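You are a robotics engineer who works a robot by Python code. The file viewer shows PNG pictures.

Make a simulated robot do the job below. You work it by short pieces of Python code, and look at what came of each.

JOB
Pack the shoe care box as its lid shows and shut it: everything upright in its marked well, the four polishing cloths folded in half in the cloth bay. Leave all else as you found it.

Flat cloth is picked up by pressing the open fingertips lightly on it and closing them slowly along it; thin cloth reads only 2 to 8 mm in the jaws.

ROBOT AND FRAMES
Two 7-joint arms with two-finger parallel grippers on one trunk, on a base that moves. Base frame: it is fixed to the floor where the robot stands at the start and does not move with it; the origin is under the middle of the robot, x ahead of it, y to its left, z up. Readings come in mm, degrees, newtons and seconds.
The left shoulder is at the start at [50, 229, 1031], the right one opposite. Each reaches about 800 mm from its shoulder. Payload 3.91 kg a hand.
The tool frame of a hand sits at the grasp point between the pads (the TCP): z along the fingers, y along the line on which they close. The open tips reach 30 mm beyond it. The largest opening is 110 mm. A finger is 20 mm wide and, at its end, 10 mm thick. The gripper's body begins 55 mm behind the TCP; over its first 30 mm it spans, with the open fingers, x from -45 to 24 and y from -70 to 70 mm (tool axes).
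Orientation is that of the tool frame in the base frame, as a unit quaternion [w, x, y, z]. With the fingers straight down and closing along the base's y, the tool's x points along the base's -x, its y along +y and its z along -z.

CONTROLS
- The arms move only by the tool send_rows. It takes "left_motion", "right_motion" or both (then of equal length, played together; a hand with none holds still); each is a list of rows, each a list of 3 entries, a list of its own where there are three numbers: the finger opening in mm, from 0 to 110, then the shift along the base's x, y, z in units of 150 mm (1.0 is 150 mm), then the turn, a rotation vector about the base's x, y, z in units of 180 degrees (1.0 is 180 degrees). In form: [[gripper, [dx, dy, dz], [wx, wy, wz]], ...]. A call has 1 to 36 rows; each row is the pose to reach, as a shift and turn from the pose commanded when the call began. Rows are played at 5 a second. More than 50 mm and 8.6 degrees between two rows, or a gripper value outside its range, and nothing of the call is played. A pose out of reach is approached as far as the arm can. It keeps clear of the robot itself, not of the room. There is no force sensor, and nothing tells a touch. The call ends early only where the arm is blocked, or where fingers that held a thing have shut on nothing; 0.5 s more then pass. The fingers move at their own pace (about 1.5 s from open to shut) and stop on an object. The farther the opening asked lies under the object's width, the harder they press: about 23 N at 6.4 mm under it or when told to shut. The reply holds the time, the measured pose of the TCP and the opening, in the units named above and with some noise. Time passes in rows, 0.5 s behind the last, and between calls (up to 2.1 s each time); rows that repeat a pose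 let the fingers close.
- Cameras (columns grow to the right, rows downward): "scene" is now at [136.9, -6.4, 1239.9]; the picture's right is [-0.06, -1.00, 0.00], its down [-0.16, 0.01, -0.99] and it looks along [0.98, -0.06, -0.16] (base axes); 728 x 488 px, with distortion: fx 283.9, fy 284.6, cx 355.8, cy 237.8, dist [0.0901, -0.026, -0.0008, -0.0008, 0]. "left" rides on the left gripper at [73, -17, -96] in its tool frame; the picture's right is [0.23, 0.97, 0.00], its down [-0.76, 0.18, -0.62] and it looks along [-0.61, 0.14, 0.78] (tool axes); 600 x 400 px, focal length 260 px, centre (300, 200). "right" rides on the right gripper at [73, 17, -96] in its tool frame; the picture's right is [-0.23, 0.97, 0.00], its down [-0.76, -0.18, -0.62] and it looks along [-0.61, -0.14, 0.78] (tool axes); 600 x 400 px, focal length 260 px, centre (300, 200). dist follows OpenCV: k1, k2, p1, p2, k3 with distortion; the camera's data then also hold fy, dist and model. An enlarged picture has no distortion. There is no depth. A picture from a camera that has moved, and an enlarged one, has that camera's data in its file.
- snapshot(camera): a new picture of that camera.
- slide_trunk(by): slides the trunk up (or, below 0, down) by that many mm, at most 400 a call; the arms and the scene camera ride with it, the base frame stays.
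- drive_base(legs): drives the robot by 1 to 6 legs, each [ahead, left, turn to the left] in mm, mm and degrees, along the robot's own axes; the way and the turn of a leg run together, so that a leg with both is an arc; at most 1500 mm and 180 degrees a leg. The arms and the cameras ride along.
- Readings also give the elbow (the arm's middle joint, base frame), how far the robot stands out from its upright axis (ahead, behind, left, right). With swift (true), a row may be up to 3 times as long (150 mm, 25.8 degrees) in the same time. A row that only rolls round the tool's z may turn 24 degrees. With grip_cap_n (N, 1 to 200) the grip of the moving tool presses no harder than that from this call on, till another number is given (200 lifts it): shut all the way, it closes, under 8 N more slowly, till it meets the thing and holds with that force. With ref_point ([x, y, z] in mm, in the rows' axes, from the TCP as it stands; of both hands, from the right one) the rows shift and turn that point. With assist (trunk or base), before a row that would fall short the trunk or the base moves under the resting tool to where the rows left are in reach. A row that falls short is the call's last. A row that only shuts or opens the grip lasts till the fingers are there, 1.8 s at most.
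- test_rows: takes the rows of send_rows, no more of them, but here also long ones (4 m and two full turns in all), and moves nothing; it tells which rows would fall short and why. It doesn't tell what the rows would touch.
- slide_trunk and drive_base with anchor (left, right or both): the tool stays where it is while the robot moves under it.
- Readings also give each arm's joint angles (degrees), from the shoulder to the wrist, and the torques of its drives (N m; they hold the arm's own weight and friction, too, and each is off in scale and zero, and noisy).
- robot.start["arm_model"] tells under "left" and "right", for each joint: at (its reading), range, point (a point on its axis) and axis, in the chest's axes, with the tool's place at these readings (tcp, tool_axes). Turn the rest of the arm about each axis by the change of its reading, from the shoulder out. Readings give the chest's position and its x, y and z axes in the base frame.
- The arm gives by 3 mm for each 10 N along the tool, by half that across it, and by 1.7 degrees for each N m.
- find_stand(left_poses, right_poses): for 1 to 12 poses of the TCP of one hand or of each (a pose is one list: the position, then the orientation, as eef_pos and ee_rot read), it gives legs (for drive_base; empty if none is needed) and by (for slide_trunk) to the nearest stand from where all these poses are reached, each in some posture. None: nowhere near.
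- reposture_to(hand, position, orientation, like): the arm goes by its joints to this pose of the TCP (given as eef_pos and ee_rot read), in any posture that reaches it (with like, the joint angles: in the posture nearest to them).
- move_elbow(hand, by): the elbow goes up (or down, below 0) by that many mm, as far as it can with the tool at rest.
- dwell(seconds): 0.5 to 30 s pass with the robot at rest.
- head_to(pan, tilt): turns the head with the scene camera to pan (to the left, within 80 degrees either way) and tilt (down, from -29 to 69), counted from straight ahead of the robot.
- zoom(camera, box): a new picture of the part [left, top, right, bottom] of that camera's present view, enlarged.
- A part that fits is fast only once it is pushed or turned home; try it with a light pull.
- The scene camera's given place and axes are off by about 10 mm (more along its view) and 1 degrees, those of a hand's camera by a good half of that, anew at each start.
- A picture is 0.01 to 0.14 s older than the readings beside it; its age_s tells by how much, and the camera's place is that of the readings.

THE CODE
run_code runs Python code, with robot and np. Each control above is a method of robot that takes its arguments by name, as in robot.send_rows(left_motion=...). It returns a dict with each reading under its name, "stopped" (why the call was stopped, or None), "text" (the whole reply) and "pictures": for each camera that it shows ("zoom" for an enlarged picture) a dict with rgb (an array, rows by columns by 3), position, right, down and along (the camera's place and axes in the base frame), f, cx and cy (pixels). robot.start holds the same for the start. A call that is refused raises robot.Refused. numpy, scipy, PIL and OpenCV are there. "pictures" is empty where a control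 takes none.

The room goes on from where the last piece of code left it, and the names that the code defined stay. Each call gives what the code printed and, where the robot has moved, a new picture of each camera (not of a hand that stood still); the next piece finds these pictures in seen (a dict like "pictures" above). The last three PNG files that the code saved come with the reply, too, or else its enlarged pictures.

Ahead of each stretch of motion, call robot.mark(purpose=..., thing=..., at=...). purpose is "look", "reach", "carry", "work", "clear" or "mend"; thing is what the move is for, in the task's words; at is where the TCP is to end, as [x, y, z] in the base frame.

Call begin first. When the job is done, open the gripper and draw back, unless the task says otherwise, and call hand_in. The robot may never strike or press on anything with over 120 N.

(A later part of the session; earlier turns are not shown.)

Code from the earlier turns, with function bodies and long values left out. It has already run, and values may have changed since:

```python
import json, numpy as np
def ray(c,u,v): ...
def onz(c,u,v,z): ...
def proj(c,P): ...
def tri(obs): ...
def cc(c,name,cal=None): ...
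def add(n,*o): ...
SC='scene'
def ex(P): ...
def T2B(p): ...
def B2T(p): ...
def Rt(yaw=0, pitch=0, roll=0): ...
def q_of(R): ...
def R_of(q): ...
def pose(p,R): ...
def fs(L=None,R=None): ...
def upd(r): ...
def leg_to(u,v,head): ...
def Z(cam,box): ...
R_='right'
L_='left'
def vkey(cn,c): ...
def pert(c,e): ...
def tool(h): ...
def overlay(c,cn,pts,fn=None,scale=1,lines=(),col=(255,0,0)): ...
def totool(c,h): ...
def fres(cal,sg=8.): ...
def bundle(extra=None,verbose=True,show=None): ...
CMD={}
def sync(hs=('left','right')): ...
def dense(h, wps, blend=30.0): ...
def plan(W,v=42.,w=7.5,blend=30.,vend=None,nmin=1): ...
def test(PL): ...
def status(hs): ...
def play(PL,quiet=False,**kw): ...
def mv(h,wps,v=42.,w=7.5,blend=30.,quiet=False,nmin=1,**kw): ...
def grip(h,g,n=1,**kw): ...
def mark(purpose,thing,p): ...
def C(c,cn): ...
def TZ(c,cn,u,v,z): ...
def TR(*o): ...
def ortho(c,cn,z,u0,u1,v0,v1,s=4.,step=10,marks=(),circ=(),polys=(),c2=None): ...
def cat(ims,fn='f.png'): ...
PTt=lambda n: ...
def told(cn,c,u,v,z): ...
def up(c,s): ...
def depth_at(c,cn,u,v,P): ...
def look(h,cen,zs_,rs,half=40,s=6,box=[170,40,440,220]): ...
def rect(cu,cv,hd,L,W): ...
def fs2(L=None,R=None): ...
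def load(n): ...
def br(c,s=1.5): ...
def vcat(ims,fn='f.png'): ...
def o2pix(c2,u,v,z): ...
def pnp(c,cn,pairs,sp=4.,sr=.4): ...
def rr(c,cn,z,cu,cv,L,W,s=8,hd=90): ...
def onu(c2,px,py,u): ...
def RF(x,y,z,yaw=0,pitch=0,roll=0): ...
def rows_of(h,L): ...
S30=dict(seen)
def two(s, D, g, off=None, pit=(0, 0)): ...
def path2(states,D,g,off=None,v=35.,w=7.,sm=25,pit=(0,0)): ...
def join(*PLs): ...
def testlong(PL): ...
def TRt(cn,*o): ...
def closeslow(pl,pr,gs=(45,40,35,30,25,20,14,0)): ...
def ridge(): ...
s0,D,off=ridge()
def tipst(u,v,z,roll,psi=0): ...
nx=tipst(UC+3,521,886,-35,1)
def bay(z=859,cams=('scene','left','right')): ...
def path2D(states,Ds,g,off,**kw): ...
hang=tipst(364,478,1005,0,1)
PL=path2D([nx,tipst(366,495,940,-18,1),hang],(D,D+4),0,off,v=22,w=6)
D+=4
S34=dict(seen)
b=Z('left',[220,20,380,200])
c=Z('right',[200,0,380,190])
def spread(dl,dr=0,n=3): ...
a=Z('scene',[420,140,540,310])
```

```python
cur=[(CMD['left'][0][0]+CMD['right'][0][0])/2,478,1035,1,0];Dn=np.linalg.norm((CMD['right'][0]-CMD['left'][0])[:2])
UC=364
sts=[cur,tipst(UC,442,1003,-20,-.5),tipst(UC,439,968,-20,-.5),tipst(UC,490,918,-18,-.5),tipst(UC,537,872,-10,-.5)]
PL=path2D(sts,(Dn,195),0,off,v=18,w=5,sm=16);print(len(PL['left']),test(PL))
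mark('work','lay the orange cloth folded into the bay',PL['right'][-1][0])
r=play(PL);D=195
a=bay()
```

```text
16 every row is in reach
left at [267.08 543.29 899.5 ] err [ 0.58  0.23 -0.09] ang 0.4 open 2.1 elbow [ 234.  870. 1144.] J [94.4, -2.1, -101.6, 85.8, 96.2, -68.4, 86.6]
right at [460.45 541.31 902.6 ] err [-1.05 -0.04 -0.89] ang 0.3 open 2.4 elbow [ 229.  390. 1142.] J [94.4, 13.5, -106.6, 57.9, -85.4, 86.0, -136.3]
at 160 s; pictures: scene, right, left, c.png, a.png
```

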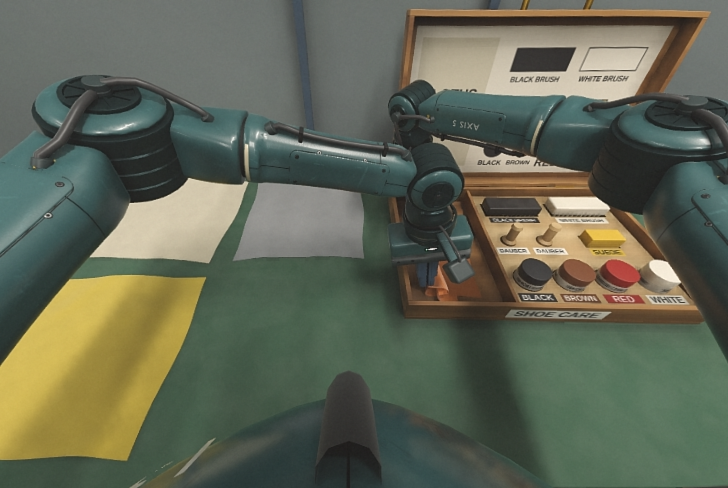

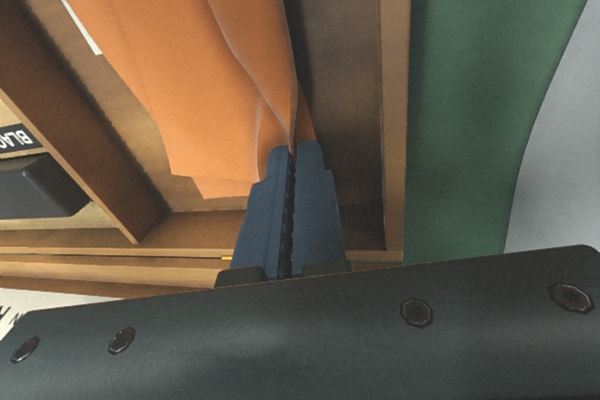

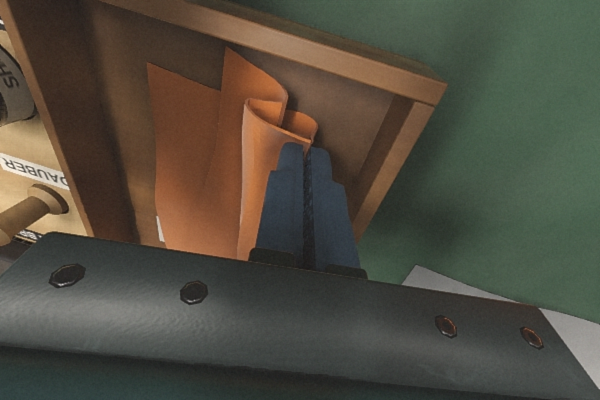

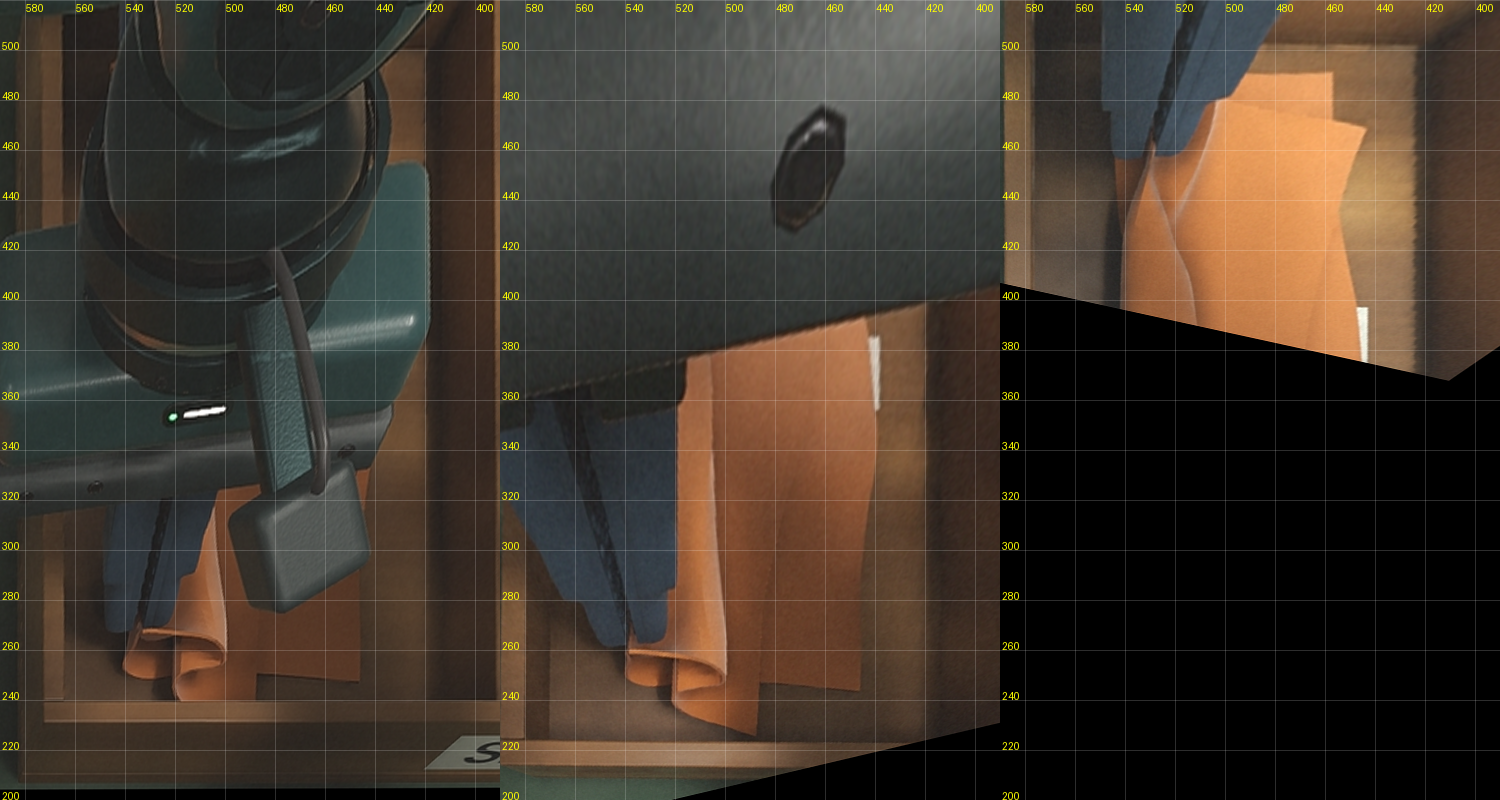

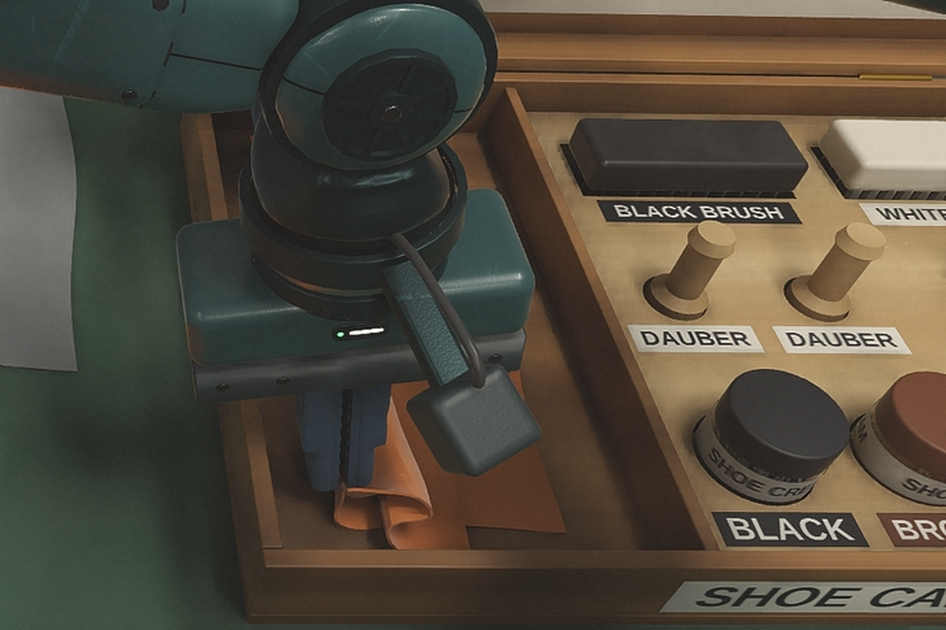

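```python
mark('clear','orange cloth',CMD['right'][0]+[0,10,90])
play({h:[(CMD[h][0],CMD[h][1],18)] for h in('left','right')},quiet=True)
PL=plan({h:[(CMD[h][0]+[0,3,40],None,None),(CMD[h][0]+[0,25,110],Rt(0,0,-5),None)] for h in('left','right')},v=30)
r=play(PL)
a=bay()
```

```text
left at [ 266.32  567.97 1009.5 ] err [-0.19 -0.09 -0.09] ang 0.3 open 18.3 elbow [ 225.  882. 1206.] J [105.5, 0.2, -93.6, 86.5, 106.1, -82.4, 85.8]
right at [ 460.99  566.13 1013.3 ] err [-0.5  -0.23 -0.19] ang 0.3 open 18.3 elbow [ 224.  397. 1190.] J [103.0, 12.2, -100.0, 55.0, -79.3, 94.5, -138.6]
at 162 s; pictures: scene, right, left, c.png, a.png
```

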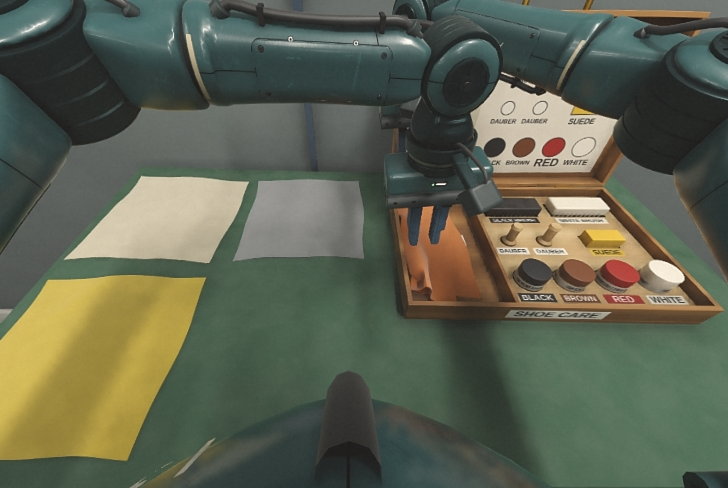

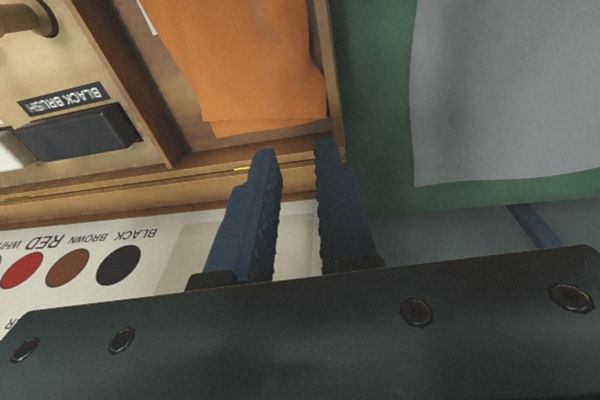

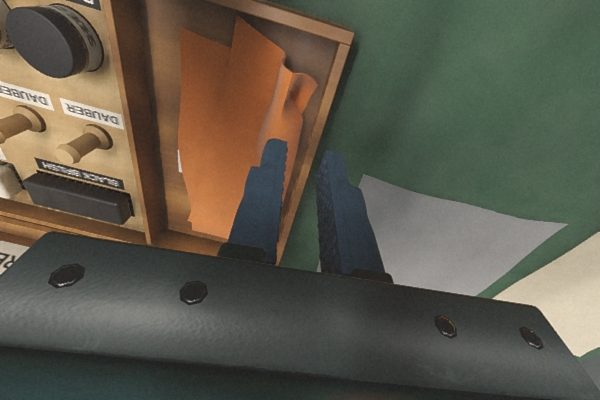

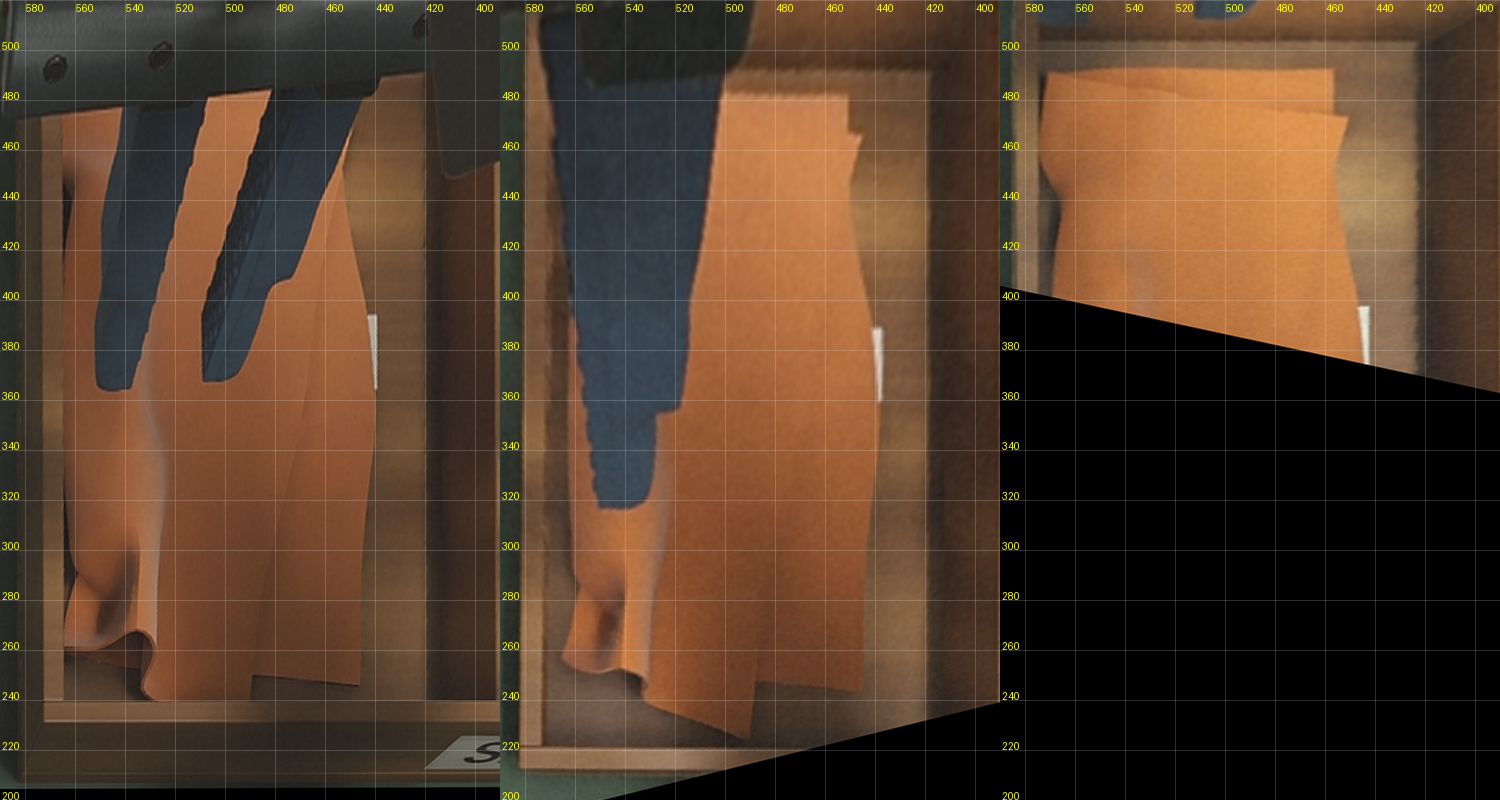

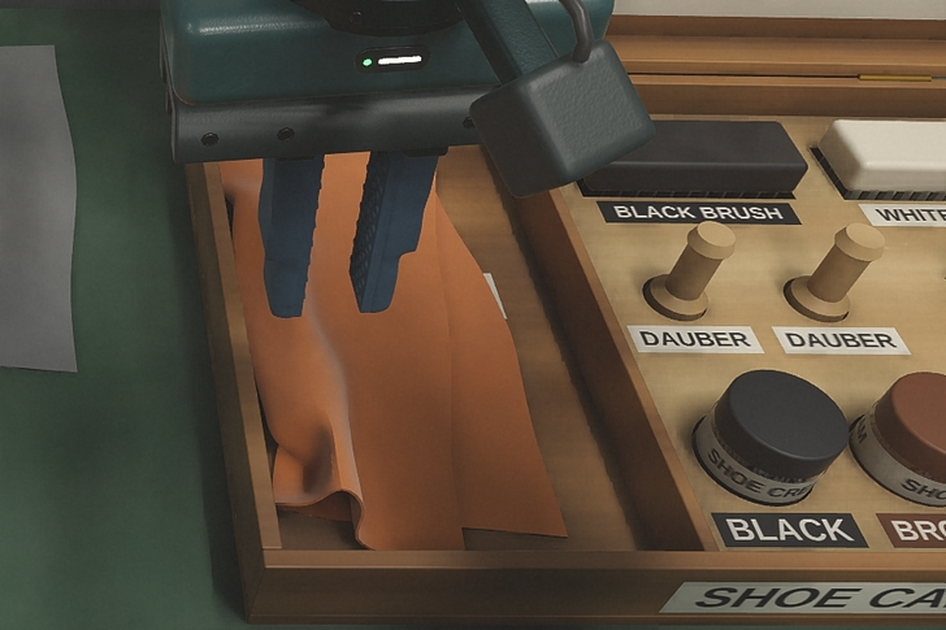

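```python
yw=20;dy=np.array([-np.sin(np.radians(yw)),np.cos(np.radians(yw)),0])
anch=np.array([262,552.5,0]);g0=42
def spreadpose(g,z): return anch-dy*(g/2+5)+[0,0,z]
PL=plan({'left':[(spreadpose(g0,940),Rt(yw),g0),(spreadpose(g0,895),None,None)]},v=30)
PL['left']+=[(spreadpose(g0,z),Rt(yw),g0) for z in(889,885.5)]
print(test(PL))
mark('mend','ruck in the orange cloth',spreadpose(g0,886))
r=play(PL)
b=Z('left',[150,20,450,220]);br(b,1.5).save('b.png')
```

```text
every row is in reach
left at [270.64 528.2  886.8 ] err [-0.25  0.13  1.3 ] ang 0.3 open 40.5 elbow [ 223.  816. 1148.] J [95.6, -12.2, -105.5, 74.1, 100.0, -75.4, 104.6]
at 164 s; pictures: scene, left, b.png
```

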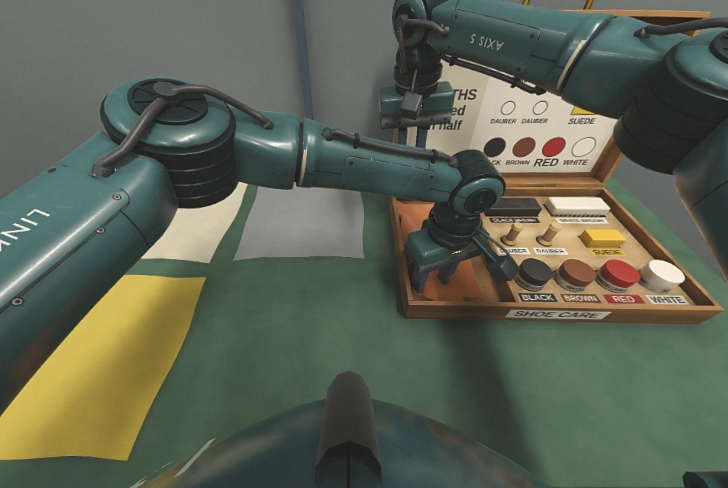

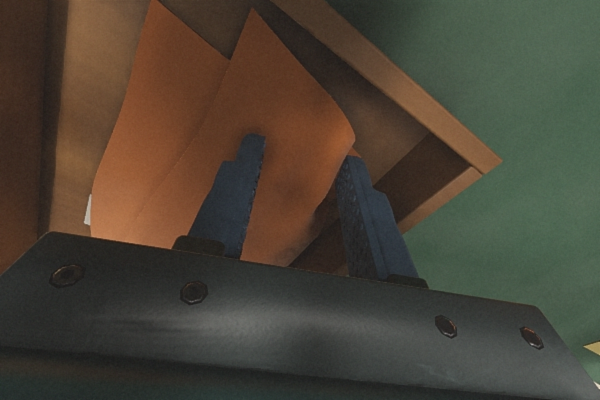

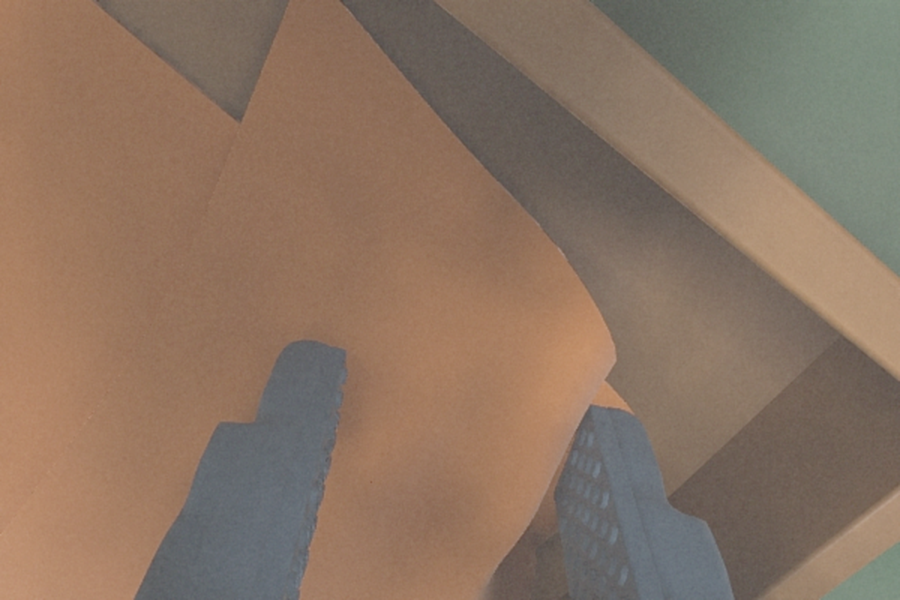

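```python
gs=np.linspace(42,84,8)[1:]
r=play({'left':[(spreadpose(g,885),Rt(yw),g) for g in gs]})
a=bay()
```

```text
left at [278.19 508.87 886.  ] err [0.11 0.54 1.  ] ang 0.3 open 83.7 elbow [ 216.  794. 1141.] J [94.3, -16.5, -105.0, 66.6, 100.4, -77.1, 101.6]
at 166 s; pictures: scene, left, c.png, a.png
```

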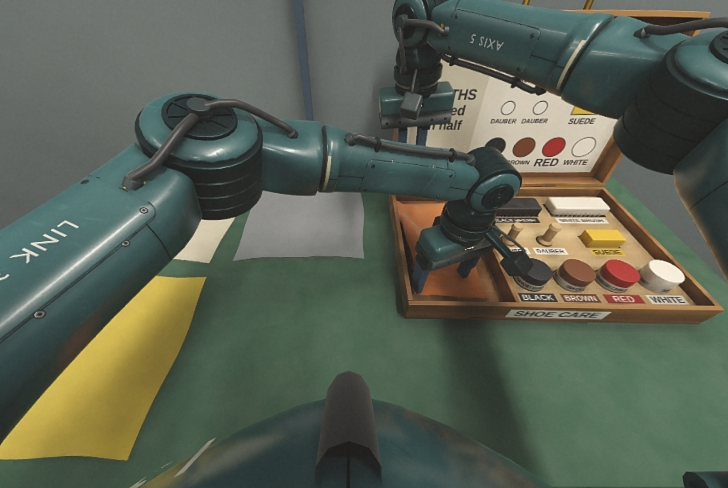

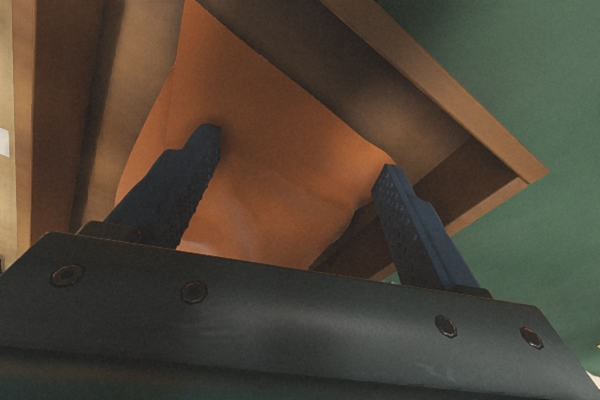

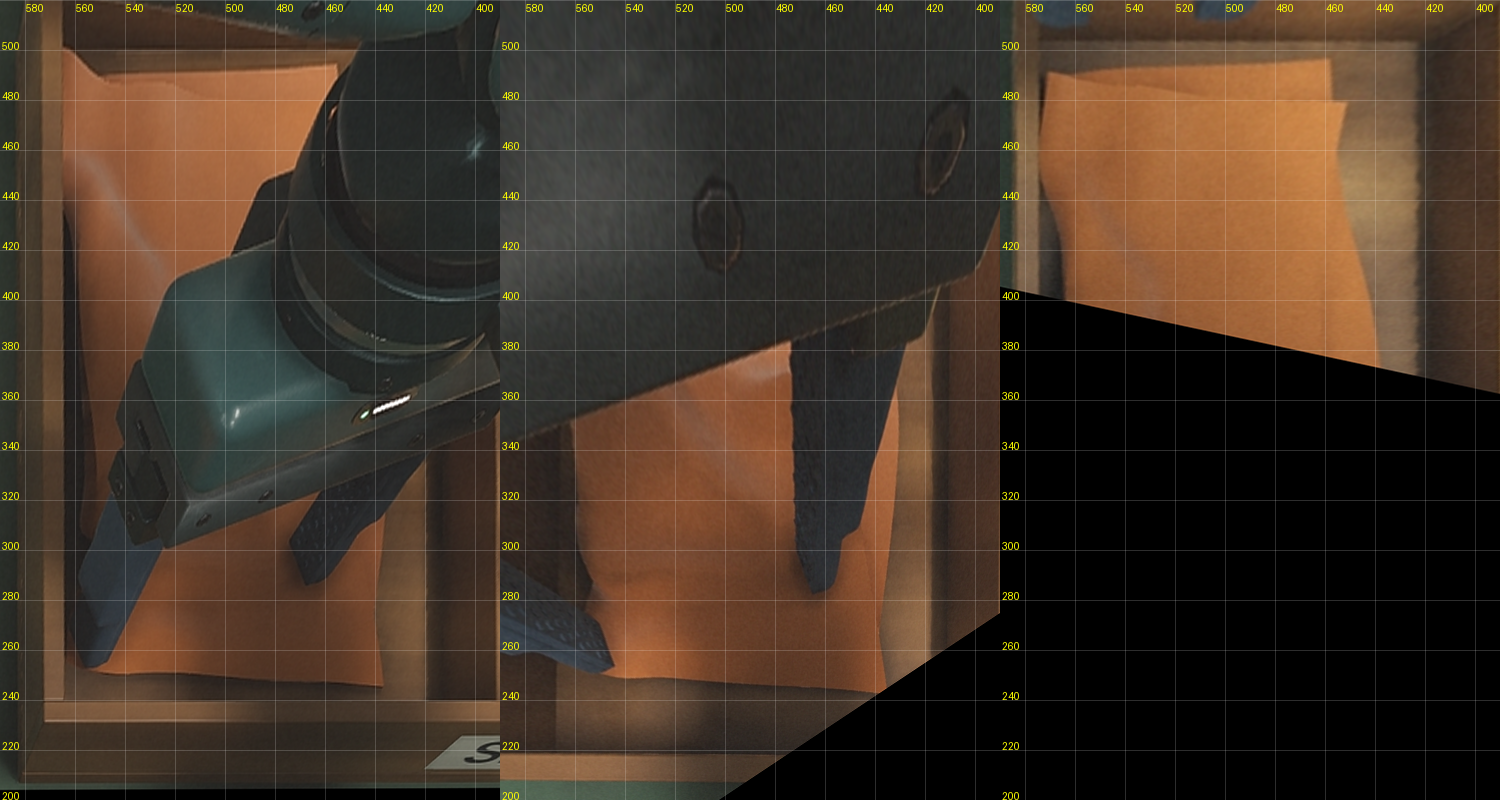

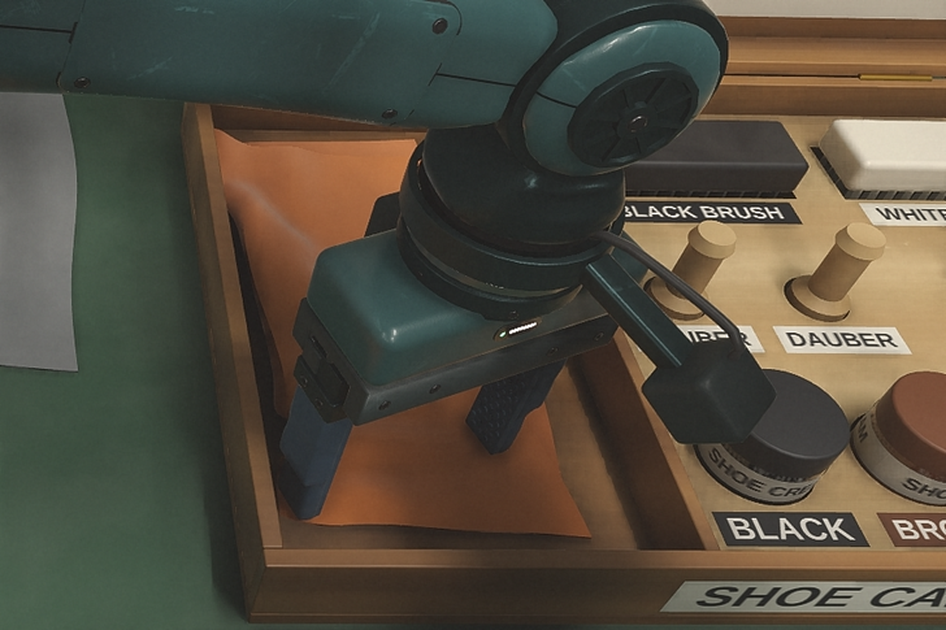

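```python
mark('reach','grey cloth',[460,665,882])
PL=plan({'left':[(CMD['left'][0]+[0,-2,95],None,70),([300,740,1020],Rt(-35),40),([456,869,985],Rt(-89),38)],
         'right':[([448,566,1013],None,None),([448,590,1013],Rt(-45),38),([460,665,985],Rt(-89),38)]});print(test(PL))
r=play(PL)
a=Z('scene',[380,170,540,320]);b=Z('scene',[210,150,400,290])
P={h:robot.snapshot(camera=h)['pictures'][h] for h in('left','right')}
cat([ortho(P['left'],L_,850,310,610,620,920,2,step=20,c2=cc(P['left'],L_)),ortho(P['right'],R_,853,310,610,620,920,2,step=20,c2=cc(P['right'],R_)),ortho(S30['scene'],SC,852,310,610,620,920,2,step=20)],'b.png')
cat([ortho(a,SC,861,200,520,390,590,2.5,step=20),up(a,1.3)],'a.png')
```

```text
every row is in reach
left at [455.58 869.1  984.3 ] err [-0.42  0.1  -0.7 ] ang 0.1 open 39.6 elbow [ 204. 1034. 1159.] J [97.4, 28.9, -93.7, 65.9, 95.9, -92.5, -51.9]
right at [459.66 664.59 984.8 ] err [-0.34 -0.41 -0.2 ] ang 0.3 open 37.8 elbow [ 230.  472. 1173.] J [99.8, -1.9, -101.4, 42.8, -74.8, 89.6, -47.5]
at 170 s; pictures: scene, right, left, b.png, a.png
```

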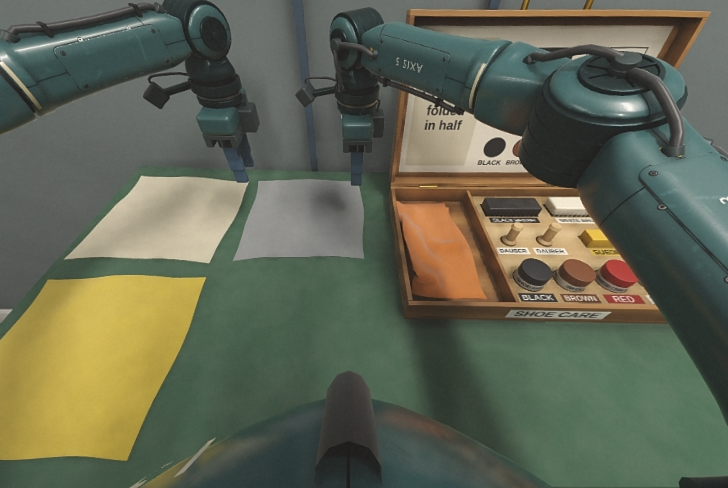

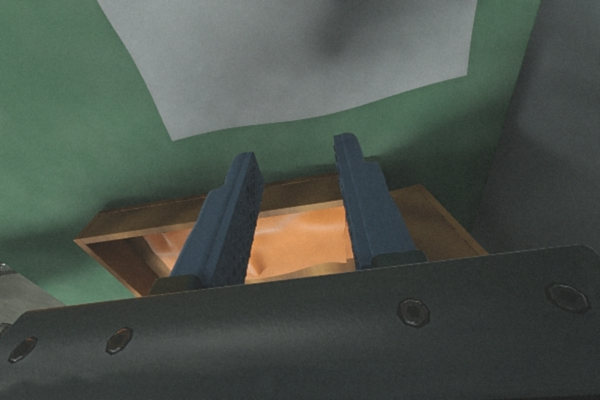

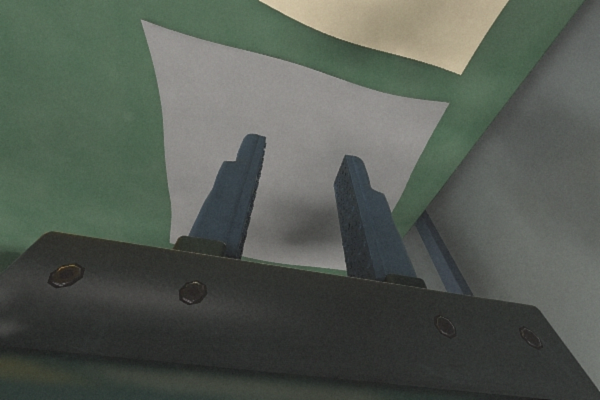

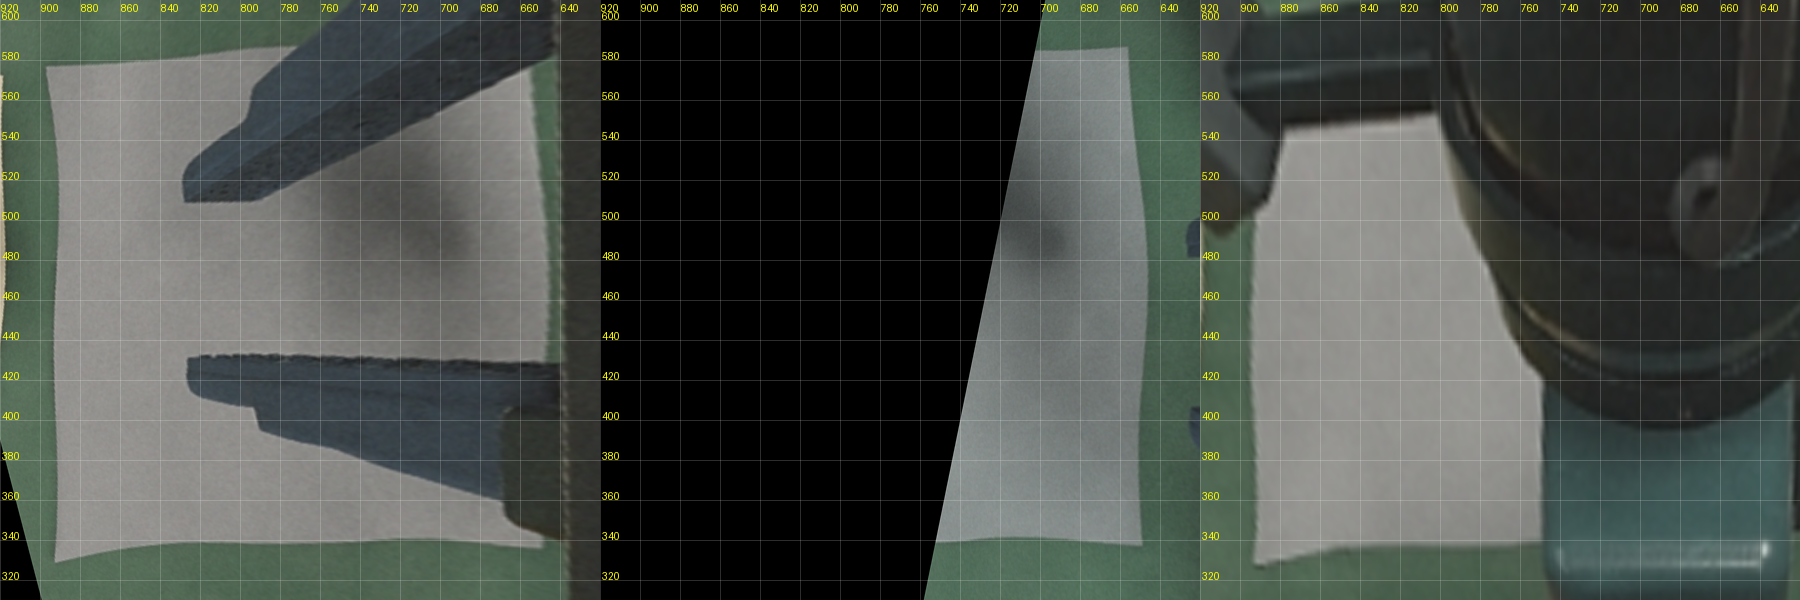

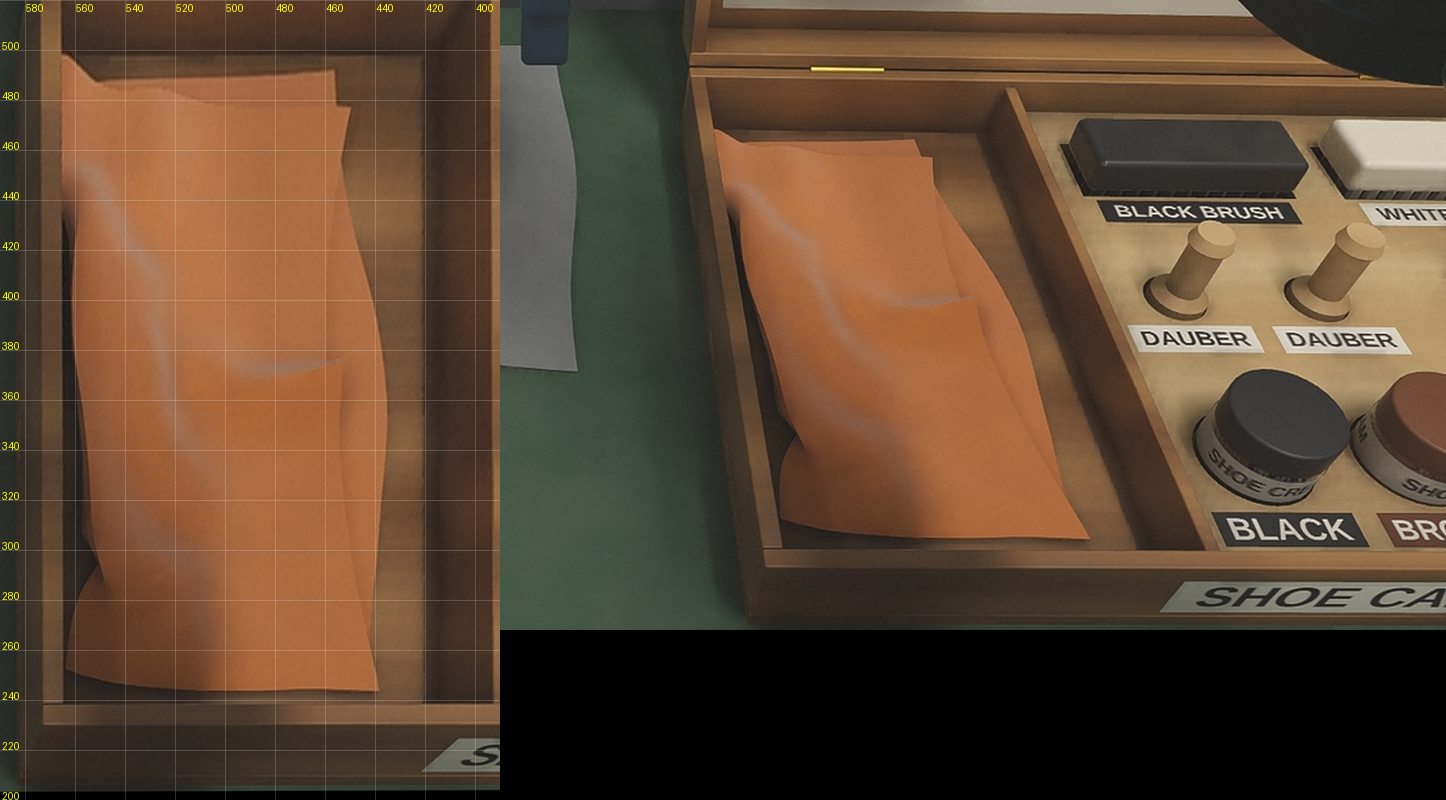

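```python
def touch(pl,pr,g=38):
    d=np.array(pr)-np.array(pl);psi=np.degrees(np.arctan2(d[1],d[0]));R=Rt(psi)
    W={'left':np.array(pl,float),'right':np.array(pr,float)}
    PLd=plan({h:[(W[h]+[0,0,24],R,g)] for h in W})
    for h in W: PLd[h]=PLd[h][:-1]+[(W[h]+[0,0,24*(1-f)],R,g) for f in(0.1,.55,.85,1)]
    return play(PLd)
r=touch([455.3,868,876.6],[462.5,671,880.5])
```

```text
left at [454.76 867.86 876.8 ] err [-0.54 -0.14  0.2 ] ang 0.2 open 36.6 elbow [ 207. 1031. 1111.] J [87.8, 28.4, -97.6, 65.6, 91.8, -81.4, -50.3]
right at [462.51 670.8  881.3 ] err [ 0.01 -0.2   0.8 ] ang 0.1 open 37.8 elbow [ 232.  486. 1117.] J [89.6, -4.2, -104.7, 39.4, -78.8, 80.6, -49.5]
at 173 s; pictures: scene, right, left
```

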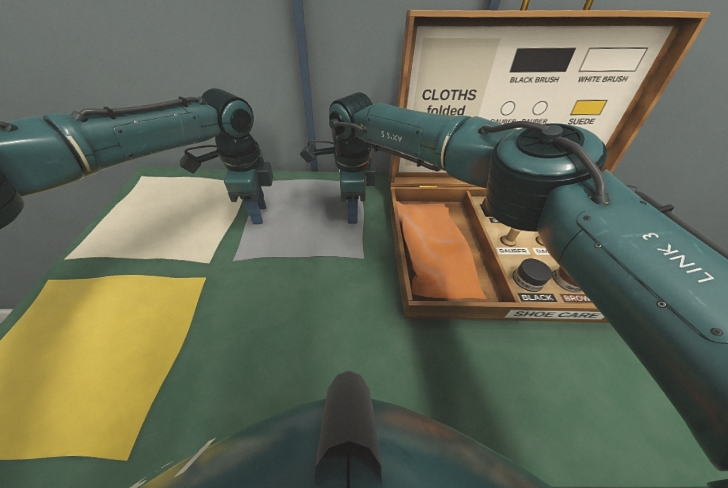

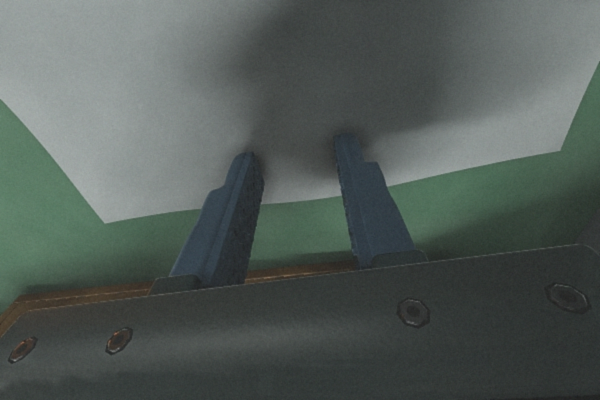

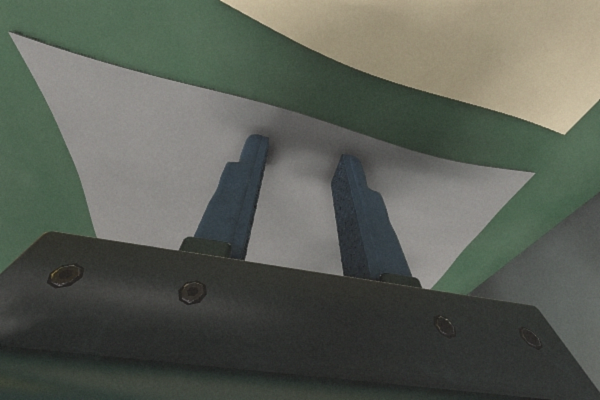

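```python
S40=dict(seen)
def mids(S,pp):
    for h in pp:
        z=B2T(tool(h)[0])[2]-30;a,b=[told(h,S[h],*p,z) for p in pp[h]];print(h,'mid',(a+b)/2,'len',np.linalg.norm(a-b),'tcp',B2T(tool(h)[0]))
mids(S40,{'left':[(9,32),(535,173)],'right':[(104,224),(561,151)]})
pl=CMD['left'][0].copy();pr=CMD['right'][0].copy();pl[2]=874.8;pr[2]=879.7
mark('work','pinch the grey cloth along its middle',pr)
r=play({'left':[(pl,CMD['left'][1],38)]*2+[(pl,CMD['left'][1],g) for g in(32,26,20)],'right':[(pr,CMD['right'][1],38)]*2+[(pr,CMD['right'][1],g) for g in(32,26,20)]})
cat([br(Z('left',[220,70,400,200]),1.2),br(Z('right',[210,110,390,240]),1.2)])
```

```text
left mid [452.46 893.51 846.8 ] len 250.99750649348192 tcp [454.76 867.86 876.8 ]
right mid [462.29 650.66 851.3 ] len 252.49070782229256 tcp [462.51 670.8  881.3 ]
left at [454.59 867.71 875.9 ] err [-0.71 -0.29  1.1 ] ang 0.3 open 18.3 elbow [ 207. 1031. 1110.] J [87.6, 28.3, -97.5, 65.4, 91.8, -81.4, -50.4]
right at [461.54 671.37 881.3 ] err [-0.96  0.37  1.6 ] ang 0.1 open 18.6 elbow [ 232.  484. 1117.] J [89.6, -4.0, -104.7, 40.0, -78.8, 80.4, -49.3]
at 174 s; pictures: scene, right, left, f.png
```

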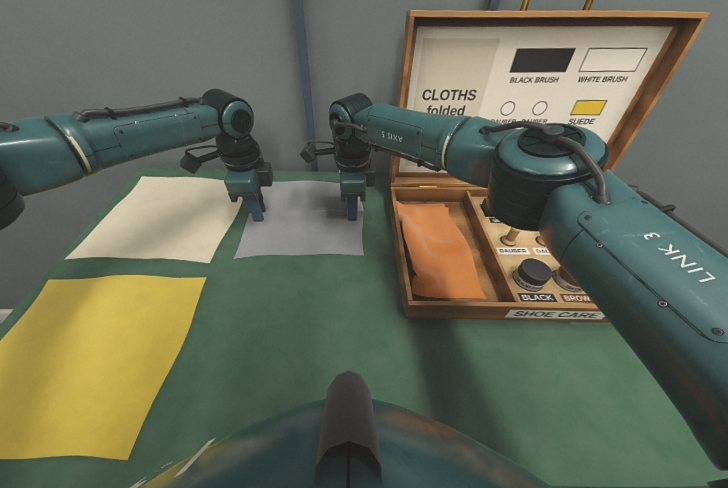

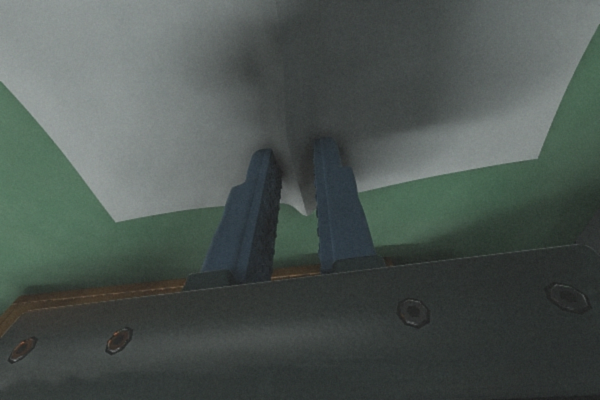

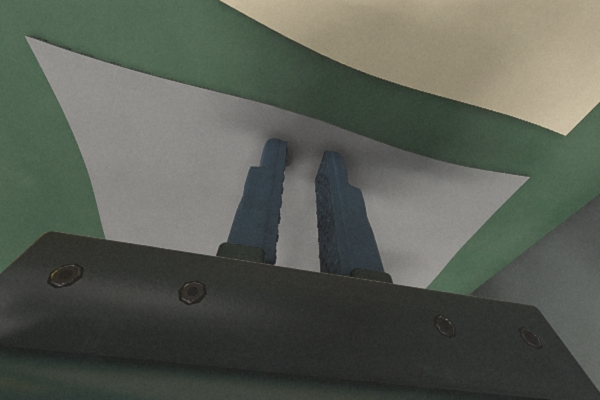

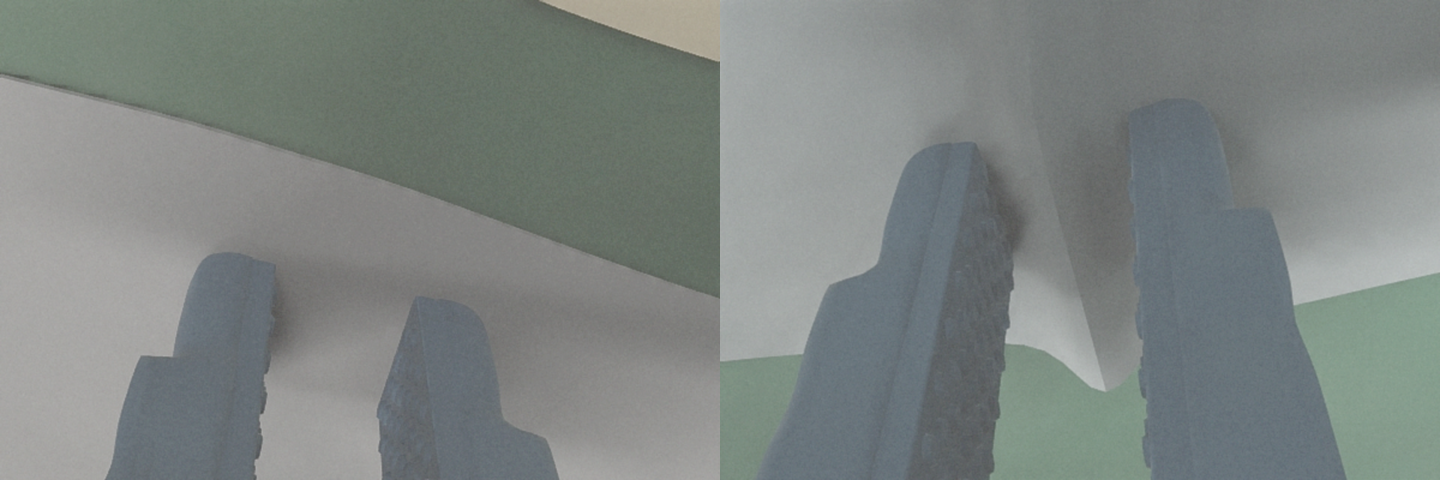

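```python
S41=dict(seen)
mids(S41,{'left':[(25,37),(529,178)],'right':[(115,222),(537,159)]})
cat([ortho(S40['left'],L_,846.8,320,590,800,920,3,step=20,c2=cc(S40['left'],L_)),ortho(S41['left'],L_,846.3,320,590,800,920,3,step=20,c2=cc(S41['left'],L_)),ortho(Z('scene',[220,170,380,275]),SC,852,320,590,630,910,3,step=20)])
```

```text
left mid [454.63 891.67 845.9 ] len 245.25600778701394 tcp [454.59 867.71 875.9 ]
right mid [460.74 649.99 851.3 ] len 234.67856754465356 tcp [461.54 671.37 881.3 ]
at 174 s; pictures: f.png
```

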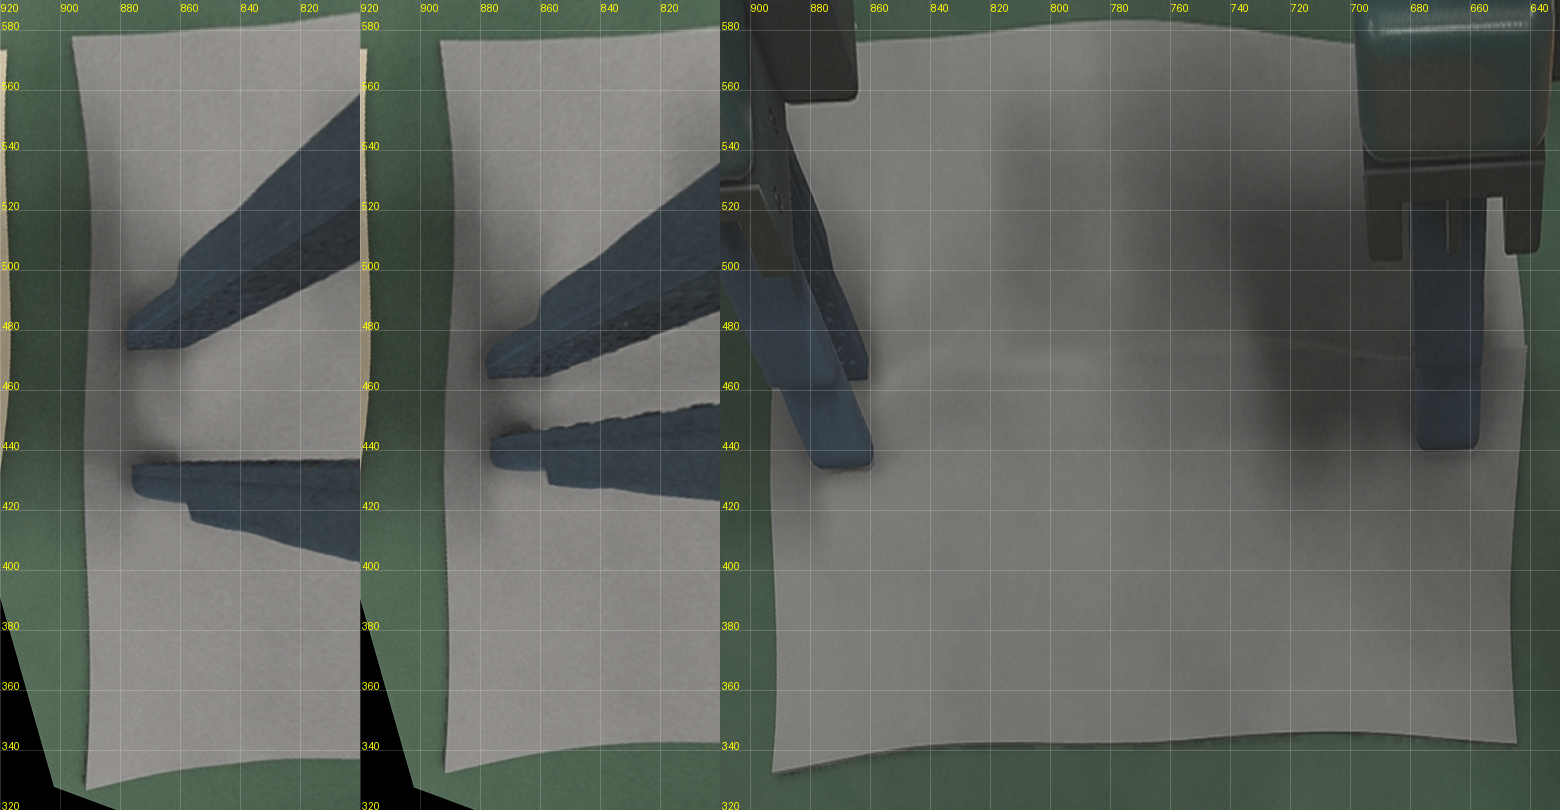

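```python
psi=np.degrees(np.arctan2(*(pr-pl)[[1,0]]));RLn=Rt(psi,0,-0.6)
mark('mend','pinch on the grey cloth',pl)
q=lambda z:np.array([456.3,867.5,z])
r=play({'left':[(q(881),RLn,20),(q(881),RLn,42),(q(876),RLn,42),(q(873.3),RLn,42),(q(873.3),RLn,42)]+[(q(873.3),RLn,g) for g in(36,30,24,19)]})
cat([br(Z('left',[220,70,400,200]),1.2),br(Z('right',[210,110,390,240]),1.2)])
```

```text
left at [456.46 866.85 875.9 ] err [ 0.16 -0.65  2.6 ] ang 0.4 open 17.7 elbow [ 209. 1028. 1109.] J [87.4, 27.7, -97.2, 64.3, 91.6, -81.9, -51.2]
at 177 s; pictures: scene, f.png
```

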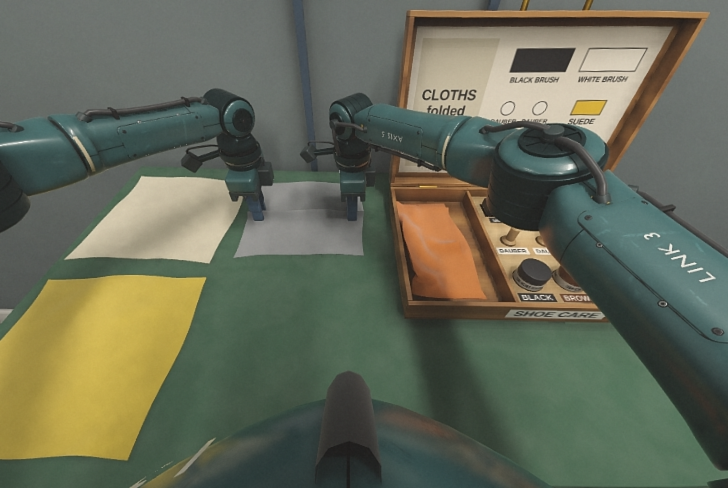

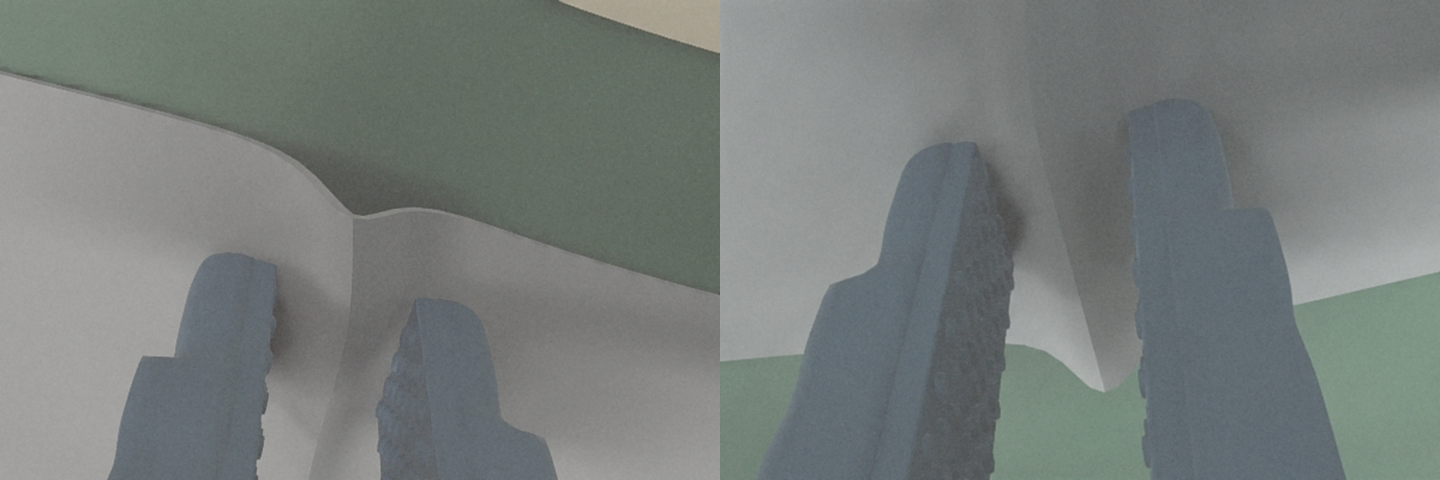

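```python
r=play({'left':[(q(874.2),RLn,g) for g in(13,0)],'right':[(pr,CMD['right'][1],g) for g in(13,0)]})
cat([br(Z('left',[220,70,400,200]),1.2),br(Z('right',[210,110,390,240]),1.2)]);br(Z('scene',[220,170,380,275]),1.4).save('a.png')
```

```text
left at [456.54 866.97 876.  ] err [ 0.24 -0.53  1.8 ] ang 0.3 open 3.0 elbow [ 209. 1029. 1109.] J [87.3, 27.9, -96.9, 64.3, 91.8, -81.8, -51.4]
right at [461.68 671.2  881.3 ] err [-0.82  0.2   1.6 ] ang 0.2 open 3.0 elbow [ 232.  483. 1118.] J [89.6, -3.8, -104.7, 40.2, -78.8, 80.2, -49.3]
at 183 s; pictures: scene, right, left, f.png, a.png
```

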